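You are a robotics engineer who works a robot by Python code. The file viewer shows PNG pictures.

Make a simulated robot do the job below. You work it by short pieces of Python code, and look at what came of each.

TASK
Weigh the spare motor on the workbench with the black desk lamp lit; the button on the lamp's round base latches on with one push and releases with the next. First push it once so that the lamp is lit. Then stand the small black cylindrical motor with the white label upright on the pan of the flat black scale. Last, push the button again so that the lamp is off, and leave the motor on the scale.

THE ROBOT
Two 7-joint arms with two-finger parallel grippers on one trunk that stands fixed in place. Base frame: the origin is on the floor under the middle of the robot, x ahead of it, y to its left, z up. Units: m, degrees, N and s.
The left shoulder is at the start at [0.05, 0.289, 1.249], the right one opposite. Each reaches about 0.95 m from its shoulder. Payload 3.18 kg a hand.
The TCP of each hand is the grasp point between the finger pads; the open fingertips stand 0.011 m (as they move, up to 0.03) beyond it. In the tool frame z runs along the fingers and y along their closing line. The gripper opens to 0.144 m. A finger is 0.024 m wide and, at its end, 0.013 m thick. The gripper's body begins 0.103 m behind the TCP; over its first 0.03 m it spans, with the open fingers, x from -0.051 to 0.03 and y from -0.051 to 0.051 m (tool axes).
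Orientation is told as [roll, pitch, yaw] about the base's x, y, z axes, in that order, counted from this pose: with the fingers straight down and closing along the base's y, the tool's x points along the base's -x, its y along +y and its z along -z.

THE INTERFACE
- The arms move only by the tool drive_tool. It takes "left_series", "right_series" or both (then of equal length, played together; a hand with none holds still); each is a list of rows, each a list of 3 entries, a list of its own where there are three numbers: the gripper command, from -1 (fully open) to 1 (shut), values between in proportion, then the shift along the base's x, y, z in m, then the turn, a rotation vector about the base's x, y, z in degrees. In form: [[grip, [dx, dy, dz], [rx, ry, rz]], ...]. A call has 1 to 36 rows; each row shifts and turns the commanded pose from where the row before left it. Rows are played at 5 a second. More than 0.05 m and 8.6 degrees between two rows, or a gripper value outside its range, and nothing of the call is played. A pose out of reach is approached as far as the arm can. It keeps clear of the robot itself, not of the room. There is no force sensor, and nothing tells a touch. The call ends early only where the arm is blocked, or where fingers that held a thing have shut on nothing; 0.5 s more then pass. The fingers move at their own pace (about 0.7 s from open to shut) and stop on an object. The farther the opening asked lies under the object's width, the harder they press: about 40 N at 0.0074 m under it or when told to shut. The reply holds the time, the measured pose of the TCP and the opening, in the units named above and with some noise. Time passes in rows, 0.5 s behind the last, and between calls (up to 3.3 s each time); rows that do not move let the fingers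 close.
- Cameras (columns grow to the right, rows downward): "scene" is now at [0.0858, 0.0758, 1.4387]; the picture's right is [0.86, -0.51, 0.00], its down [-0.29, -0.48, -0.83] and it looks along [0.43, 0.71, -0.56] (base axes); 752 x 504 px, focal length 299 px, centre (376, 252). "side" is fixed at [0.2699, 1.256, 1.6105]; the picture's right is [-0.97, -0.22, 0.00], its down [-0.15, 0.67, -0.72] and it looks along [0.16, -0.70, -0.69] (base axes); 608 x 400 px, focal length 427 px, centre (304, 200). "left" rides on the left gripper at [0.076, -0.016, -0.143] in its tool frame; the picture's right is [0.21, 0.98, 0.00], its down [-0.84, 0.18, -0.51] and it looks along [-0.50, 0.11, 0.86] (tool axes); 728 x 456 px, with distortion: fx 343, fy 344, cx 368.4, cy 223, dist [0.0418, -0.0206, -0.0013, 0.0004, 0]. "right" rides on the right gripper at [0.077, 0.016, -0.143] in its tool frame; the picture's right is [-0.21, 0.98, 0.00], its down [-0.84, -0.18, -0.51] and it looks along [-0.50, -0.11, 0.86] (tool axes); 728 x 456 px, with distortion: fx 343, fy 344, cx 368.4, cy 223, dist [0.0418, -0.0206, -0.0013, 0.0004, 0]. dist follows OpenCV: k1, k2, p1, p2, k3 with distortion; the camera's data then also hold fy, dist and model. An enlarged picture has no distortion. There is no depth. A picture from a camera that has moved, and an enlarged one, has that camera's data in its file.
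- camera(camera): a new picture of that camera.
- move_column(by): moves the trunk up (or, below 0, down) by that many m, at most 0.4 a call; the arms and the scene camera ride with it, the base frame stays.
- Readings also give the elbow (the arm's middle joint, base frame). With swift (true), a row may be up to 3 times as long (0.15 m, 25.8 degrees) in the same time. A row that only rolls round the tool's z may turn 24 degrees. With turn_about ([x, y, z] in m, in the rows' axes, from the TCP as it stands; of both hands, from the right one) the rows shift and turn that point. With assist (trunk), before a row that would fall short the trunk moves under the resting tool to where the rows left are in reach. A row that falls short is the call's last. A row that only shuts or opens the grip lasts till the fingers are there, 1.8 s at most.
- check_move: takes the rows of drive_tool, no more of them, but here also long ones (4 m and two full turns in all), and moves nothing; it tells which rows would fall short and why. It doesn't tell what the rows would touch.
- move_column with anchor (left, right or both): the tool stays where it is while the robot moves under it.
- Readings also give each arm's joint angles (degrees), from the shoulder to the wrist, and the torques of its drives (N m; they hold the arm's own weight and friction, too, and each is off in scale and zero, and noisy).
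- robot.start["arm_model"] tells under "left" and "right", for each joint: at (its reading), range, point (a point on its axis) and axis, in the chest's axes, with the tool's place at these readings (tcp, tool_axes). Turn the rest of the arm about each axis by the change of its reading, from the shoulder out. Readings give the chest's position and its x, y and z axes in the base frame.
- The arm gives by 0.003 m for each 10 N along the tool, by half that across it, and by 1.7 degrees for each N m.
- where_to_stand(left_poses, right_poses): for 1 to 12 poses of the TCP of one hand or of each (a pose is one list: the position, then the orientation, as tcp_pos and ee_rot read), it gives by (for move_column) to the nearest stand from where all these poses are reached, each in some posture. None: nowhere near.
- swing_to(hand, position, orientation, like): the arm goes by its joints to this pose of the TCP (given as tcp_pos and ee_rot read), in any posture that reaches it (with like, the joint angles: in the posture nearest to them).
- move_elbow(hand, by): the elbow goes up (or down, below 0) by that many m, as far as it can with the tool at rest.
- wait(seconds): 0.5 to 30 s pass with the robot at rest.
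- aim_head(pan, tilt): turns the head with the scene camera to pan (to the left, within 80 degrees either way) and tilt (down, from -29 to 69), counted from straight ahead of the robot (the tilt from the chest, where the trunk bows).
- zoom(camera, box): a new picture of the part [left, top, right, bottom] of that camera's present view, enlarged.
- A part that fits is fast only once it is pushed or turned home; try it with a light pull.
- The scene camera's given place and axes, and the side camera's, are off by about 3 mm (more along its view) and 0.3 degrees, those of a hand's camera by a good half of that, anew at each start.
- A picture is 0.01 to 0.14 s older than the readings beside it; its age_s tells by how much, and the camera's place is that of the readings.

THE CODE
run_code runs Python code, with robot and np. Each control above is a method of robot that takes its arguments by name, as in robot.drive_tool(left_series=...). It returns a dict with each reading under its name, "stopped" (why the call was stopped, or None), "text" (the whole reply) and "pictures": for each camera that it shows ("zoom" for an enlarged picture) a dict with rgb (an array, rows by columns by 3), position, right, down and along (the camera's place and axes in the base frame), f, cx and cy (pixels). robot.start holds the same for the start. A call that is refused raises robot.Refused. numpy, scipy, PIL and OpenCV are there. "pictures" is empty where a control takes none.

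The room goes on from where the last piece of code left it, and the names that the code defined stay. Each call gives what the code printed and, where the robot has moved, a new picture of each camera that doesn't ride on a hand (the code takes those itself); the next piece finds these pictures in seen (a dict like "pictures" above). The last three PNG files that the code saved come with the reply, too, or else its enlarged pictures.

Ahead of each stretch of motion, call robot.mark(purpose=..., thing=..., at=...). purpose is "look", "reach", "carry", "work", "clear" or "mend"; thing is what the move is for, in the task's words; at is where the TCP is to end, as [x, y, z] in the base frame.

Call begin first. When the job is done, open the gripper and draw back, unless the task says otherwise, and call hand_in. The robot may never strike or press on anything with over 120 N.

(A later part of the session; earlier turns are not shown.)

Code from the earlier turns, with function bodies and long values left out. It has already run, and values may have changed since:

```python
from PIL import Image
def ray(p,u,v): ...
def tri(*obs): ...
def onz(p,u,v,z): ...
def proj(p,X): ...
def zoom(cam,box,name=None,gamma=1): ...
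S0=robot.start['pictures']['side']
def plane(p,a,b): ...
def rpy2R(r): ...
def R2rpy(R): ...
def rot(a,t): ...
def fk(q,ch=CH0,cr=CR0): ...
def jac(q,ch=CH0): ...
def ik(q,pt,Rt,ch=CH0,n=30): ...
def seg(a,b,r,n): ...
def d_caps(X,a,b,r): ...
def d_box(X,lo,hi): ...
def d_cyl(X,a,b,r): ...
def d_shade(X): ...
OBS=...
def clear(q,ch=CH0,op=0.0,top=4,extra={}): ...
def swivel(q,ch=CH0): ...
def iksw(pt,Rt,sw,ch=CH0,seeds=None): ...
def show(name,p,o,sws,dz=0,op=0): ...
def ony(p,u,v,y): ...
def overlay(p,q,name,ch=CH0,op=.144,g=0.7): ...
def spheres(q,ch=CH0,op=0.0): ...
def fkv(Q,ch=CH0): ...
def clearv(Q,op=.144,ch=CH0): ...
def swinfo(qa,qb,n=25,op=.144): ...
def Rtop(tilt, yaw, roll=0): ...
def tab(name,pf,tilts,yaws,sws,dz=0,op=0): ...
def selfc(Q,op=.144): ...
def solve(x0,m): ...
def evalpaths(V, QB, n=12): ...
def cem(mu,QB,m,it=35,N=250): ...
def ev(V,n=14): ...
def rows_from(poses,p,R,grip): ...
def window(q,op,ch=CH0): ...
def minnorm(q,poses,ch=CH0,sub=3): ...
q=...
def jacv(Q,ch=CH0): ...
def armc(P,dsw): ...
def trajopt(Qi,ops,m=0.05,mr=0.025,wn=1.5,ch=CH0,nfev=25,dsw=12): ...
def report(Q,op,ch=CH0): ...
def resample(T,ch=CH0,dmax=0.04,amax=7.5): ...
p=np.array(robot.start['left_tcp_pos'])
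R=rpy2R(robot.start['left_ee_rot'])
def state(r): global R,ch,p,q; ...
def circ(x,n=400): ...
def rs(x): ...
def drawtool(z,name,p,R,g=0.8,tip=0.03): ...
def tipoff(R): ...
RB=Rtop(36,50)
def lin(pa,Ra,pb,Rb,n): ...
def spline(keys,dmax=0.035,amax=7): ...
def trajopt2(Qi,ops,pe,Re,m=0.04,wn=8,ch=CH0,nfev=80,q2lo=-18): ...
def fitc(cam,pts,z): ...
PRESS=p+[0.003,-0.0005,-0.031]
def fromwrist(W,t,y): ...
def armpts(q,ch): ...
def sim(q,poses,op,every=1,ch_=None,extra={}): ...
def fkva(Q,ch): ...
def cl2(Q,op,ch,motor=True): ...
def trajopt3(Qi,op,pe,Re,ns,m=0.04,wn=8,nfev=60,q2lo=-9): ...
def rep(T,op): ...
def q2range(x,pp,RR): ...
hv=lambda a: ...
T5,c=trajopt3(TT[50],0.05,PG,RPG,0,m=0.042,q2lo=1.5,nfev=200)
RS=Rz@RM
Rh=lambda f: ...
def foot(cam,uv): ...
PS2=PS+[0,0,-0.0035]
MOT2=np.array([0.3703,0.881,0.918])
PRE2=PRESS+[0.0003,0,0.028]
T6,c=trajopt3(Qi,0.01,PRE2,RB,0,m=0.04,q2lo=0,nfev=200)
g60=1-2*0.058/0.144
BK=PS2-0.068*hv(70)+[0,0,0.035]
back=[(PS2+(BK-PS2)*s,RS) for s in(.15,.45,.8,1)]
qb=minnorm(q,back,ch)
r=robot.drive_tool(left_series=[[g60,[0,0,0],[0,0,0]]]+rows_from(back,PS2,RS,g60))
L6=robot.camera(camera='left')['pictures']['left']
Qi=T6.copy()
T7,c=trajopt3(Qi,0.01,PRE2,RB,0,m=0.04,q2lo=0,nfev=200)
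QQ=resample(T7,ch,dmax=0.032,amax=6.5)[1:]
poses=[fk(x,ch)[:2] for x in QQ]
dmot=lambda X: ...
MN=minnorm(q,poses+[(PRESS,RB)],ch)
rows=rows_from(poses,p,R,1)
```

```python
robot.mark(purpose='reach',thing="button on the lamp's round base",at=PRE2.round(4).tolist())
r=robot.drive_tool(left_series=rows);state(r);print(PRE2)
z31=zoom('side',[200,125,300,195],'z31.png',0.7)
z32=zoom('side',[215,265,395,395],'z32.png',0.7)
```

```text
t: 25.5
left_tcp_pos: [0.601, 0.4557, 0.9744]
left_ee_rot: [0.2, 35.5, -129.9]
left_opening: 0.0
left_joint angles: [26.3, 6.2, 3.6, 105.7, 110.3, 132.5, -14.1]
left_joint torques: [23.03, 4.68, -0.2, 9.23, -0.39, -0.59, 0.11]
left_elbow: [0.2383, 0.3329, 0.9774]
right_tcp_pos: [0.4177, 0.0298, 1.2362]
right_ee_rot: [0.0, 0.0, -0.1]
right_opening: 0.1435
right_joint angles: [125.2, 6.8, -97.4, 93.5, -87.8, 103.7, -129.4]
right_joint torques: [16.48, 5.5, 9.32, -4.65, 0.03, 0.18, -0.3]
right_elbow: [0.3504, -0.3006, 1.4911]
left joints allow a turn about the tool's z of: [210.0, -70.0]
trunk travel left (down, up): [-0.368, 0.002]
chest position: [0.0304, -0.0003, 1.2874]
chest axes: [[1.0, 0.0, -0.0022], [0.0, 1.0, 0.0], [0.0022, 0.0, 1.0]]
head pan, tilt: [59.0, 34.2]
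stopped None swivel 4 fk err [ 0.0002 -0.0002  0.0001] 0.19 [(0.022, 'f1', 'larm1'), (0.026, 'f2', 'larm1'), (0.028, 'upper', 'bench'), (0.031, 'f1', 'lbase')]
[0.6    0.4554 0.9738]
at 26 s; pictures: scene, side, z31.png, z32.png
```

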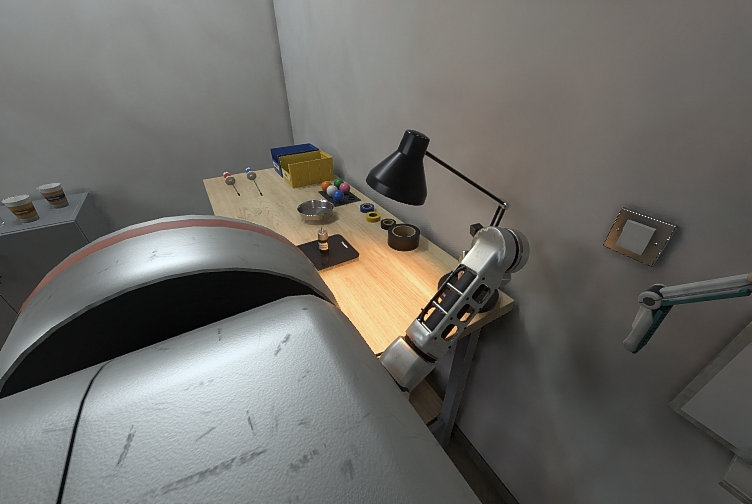

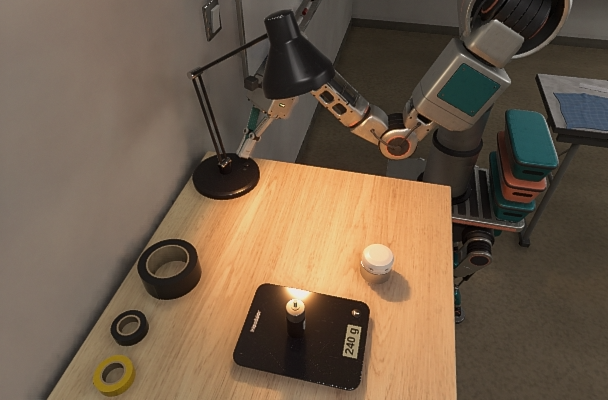

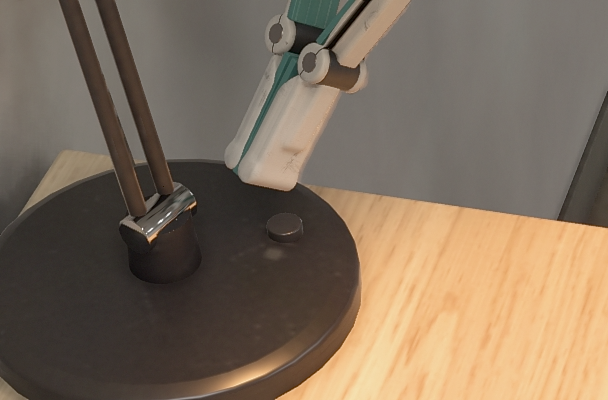

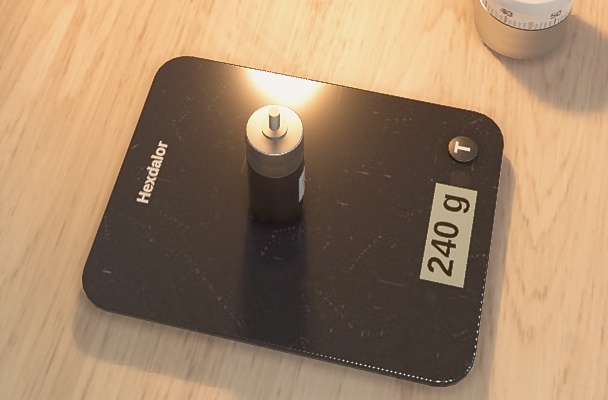

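```python
robot.mark(purpose='work',thing="button on the lamp's round base",at=PRESS.round(4).tolist())
r=robot.drive_tool(left_series=[[1,[-0.001,0,-0.011],[0,0,0]],[1,[0,0,-0.0075],[0,0,0]],[1,[0,0,-0.004],[0,0,0]],[1,[0,0,-0.003],[0,0,0]],[1,[0,0,-0.0025],[0,0,0]]]);state(r)
z33=zoom('side',[200,125,300,195],'z33.png',0.7)
END=np.array([0.555,0.385,1.035]);RE=Rtop(44,50)
ret=[(PRESS+[0,0,0.015],RB)]+spline([(PRESS+[0,0,0.015],RB),(PRESS+[-.008,-.012,0.04],Rtop(38,50)),(END,RE)],dmax=.025)
MN=minnorm(q,ret,ch);rep(MN,.144);print([clear(x,ch,.144,2) for x in MN[-3:]])
print(robot.check_move(left_series=rows_from(ret,PRESS,RB,[1,1,1]+[-1]*(len(ret)-3)))['text'])
```

```text
t: 26.8
left_tcp_pos: [0.6004, 0.4559, 0.9501]
left_ee_rot: [0.3, 36.0, -129.9]
left_opening: 0.0
left_joint angles: [23.8, 5.1, 4.4, 104.7, 114.0, 125.7, -9.0]
left_joint torques: [17.02, 1.3, -0.54, 6.46, 0.28, 0.27, 0.18]
left_elbow: [0.2244, 0.3246, 0.9663]
right_tcp_pos: [0.4178, 0.0295, 1.2368]
right_ee_rot: [0.0, 0.0, -0.1]
right_opening: 0.1435
right_joint angles: [125.2, 6.8, -97.4, 93.5, -87.8, 103.7, -129.4]
right_joint torques: [16.73, 5.84, 8.65, -4.2, -0.02, 0.22, -0.36]
right_elbow: [0.3504, -0.3006, 1.4911]
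left joints allow a turn about the tool's z of: [210.0, -50.0]
trunk travel left (down, up): [-0.368, 0.002]
chest position: [0.0299, -0.0008, 1.2875]
chest axes: [[1.0, 0.0, -0.0018], [0.0, 1.0, 0.0004], [0.0018, -0.0004, 1.0]]
head pan, tilt: [59.0, 34.2]
stopped None swivel 3 fk err [ 0.     -0.0004  0.0006] 0.17 [(0.006, 'f1', 'lbase'), (0.006, 'f2', 'lbase'), (0.021, 'f1', 'larm1'), (0.024, 'f2', 'larm1')]
   [ 25   5   4 105 112 128 -11] [0.6  0.46 0.96] tilt 35 hd 49 [0.5  0.34 1.16] 3 [103  32  52  70  12 269 240 283 374]
   [ 25   5   2 109 108 132 -14] [0.59 0.45 0.98] tilt 37 hd 49 [0.5  0.33 1.18] 4 [ 97  34  58  71  33 271 251 292 380]
   [ 25   4   1 112 103 136 -17] [0.59 0.43 1.  ] tilt 39 hd 49 [0.48 0.31 1.19] 4 [ 96  37  68  80  51 277 266 305 388]
   [ 24   3  -1 115  98 139 -20] [0.58 0.42 1.01] tilt 40 hd 49 [0.47 0.29 1.2 ] 3 [100  42  81  95  70 287 284 320 397]
   [ 24   1  -3 118  92 141 -22] [0.57 0.4  1.03] tilt 42 hd 49 [0.46 0.27 1.21] 2 [108  51  99 115  89 302 305 337 409]
   [ 23  -2  -5 121  87 142 -24] [0.55 0.38 1.04] tilt 43 hd 49 [0.44 0.25 1.22] 0 [122  65 119 139 107 322 329 356 424]
[[(0.04, 'upper', 'bench'), (0.075, 'f1', 'lbase')], [(0.051, 'upper', 'bench'), (0.093, 'f1', 'lbase')], [(0.066, 'upper', 'bench'), (0.067, 'wrist', 'rhand')]]
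every row is in reach
at 27 s; pictures: scene, side, z33.png
```

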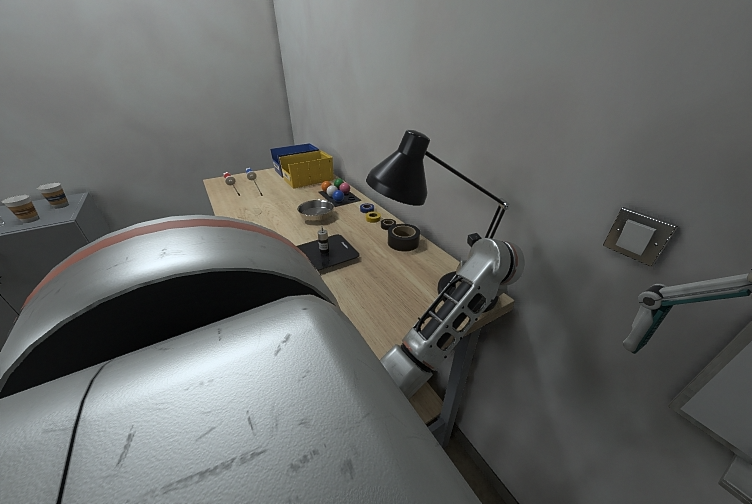

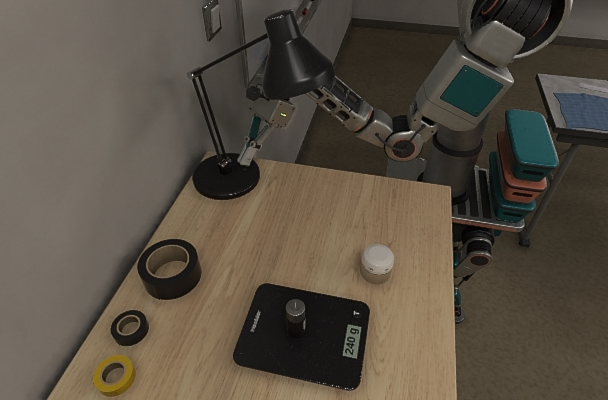

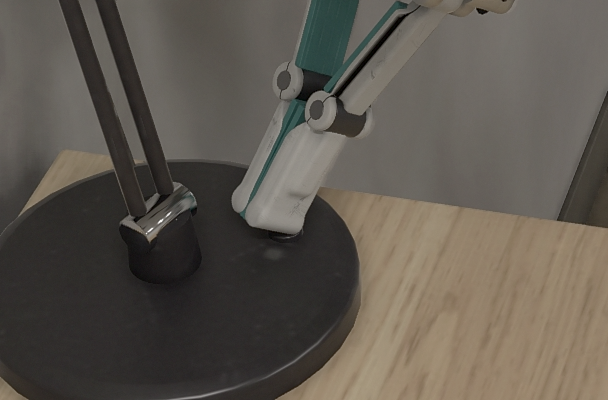

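```python
robot.mark(purpose='clear',thing="button on the lamp's round base",at=END.tolist())
r=robot.drive_tool(left_series=rows_from(ret,PRESS,RB,[1,1,1]+[-1]*(len(ret)-3)));state(r)
z34=zoom('scene',[280,195,430,295],'z34.png',0.8)
z35=zoom('side',[170,0,350,210],'z35.png',0.8)
S9=robot.camera(camera='side')['pictures']['side']
Image.fromarray(np.clip(np.abs(S9['rgb'].astype(int)-S0['rgb'])*3,0,255).astype(np.uint8)).save('diff.png')
```

```text
t: 28.6
left_tcp_pos: [0.5554, 0.3864, 1.0349]
left_ee_rot: [0.1, 43.8, -130.1]
left_opening: 0.1441
left_joint angles: [22.6, -4.5, -3.2, 120.8, 87.3, 139.2, -24.3]
left_joint torques: [21.35, -1.69, -2.3, 7.52, -0.55, -0.65, 0.13]
left_elbow: [0.2173, 0.2566, 0.9654]
right_tcp_pos: [0.4188, 0.0294, 1.2358]
right_ee_rot: [0.0, 0.1, -0.1]
right_opening: 0.1435
right_joint angles: [125.2, 6.8, -97.4, 93.5, -87.8, 103.7, -129.4]
right_joint torques: [17.59, 6.7, 9.42, -4.27, -0.06, 0.25, -0.36]
right_elbow: [0.3504, -0.3006, 1.4911]
left joints allow a turn about the tool's z of: [140.0, -200.0]
trunk travel left (down, up): [-0.368, 0.002]
chest position: [0.0308, 0.0, 1.2876]
chest axes: [[1.0, 0.0, -0.0026], [0.0, 1.0, -0.0003], [0.0026, 0.0003, 1.0]]
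head pan, tilt: [59.0, 34.2]
stopped None swivel -3 fk err [-0.0001 -0.0007 -0.0008] 0.15 [(0.068, 'wrist', 'rhand'), (0.076, 'fore', 'rhand'), (0.079, 'upper', 'bench'), (0.108, 'f1', 'wall')]
at 29 s; pictures: scene, side, z34.png, z35.png, diff.png
```

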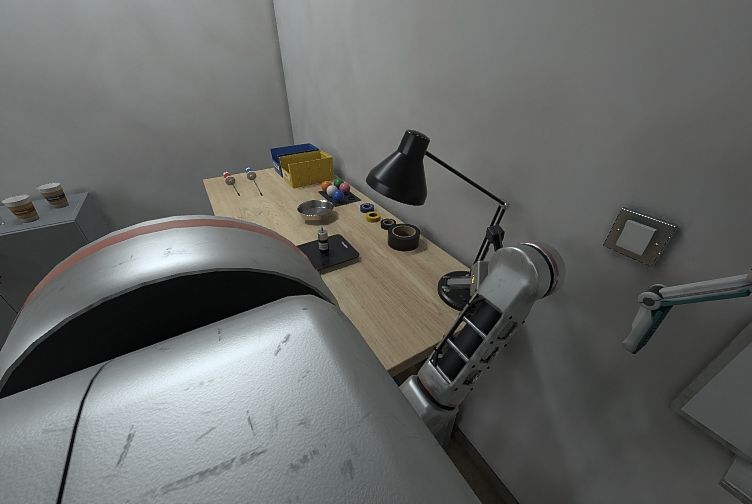

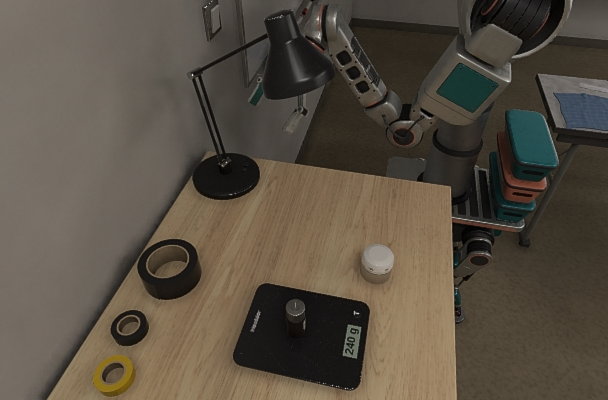

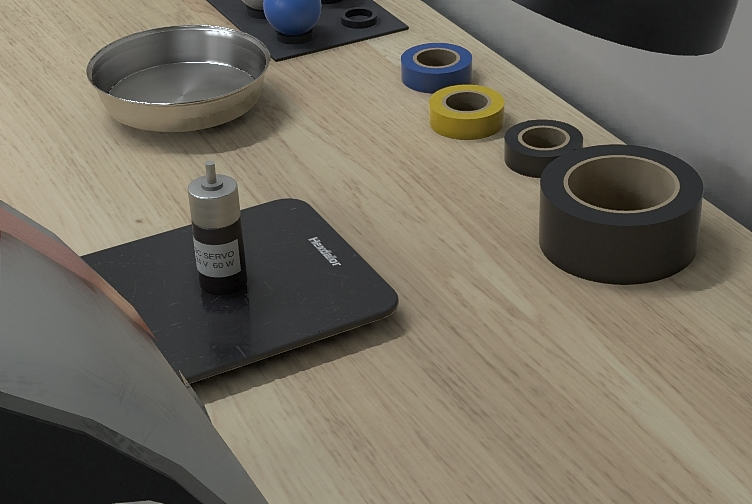

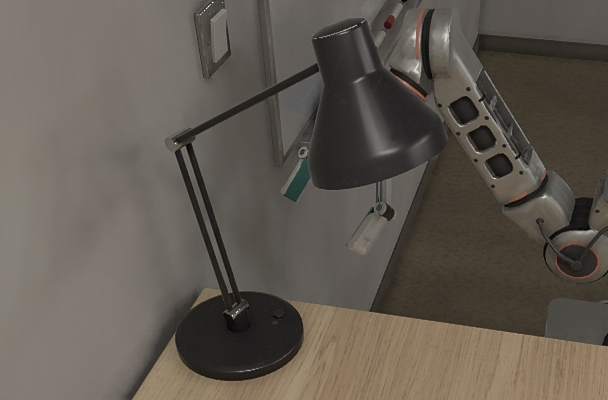

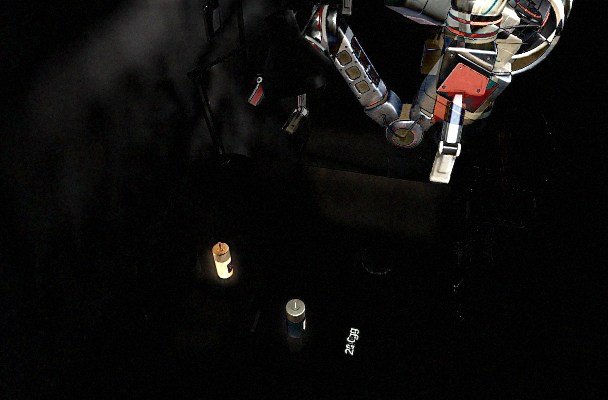

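Request:
hand_in()

```text
Handed in.
```

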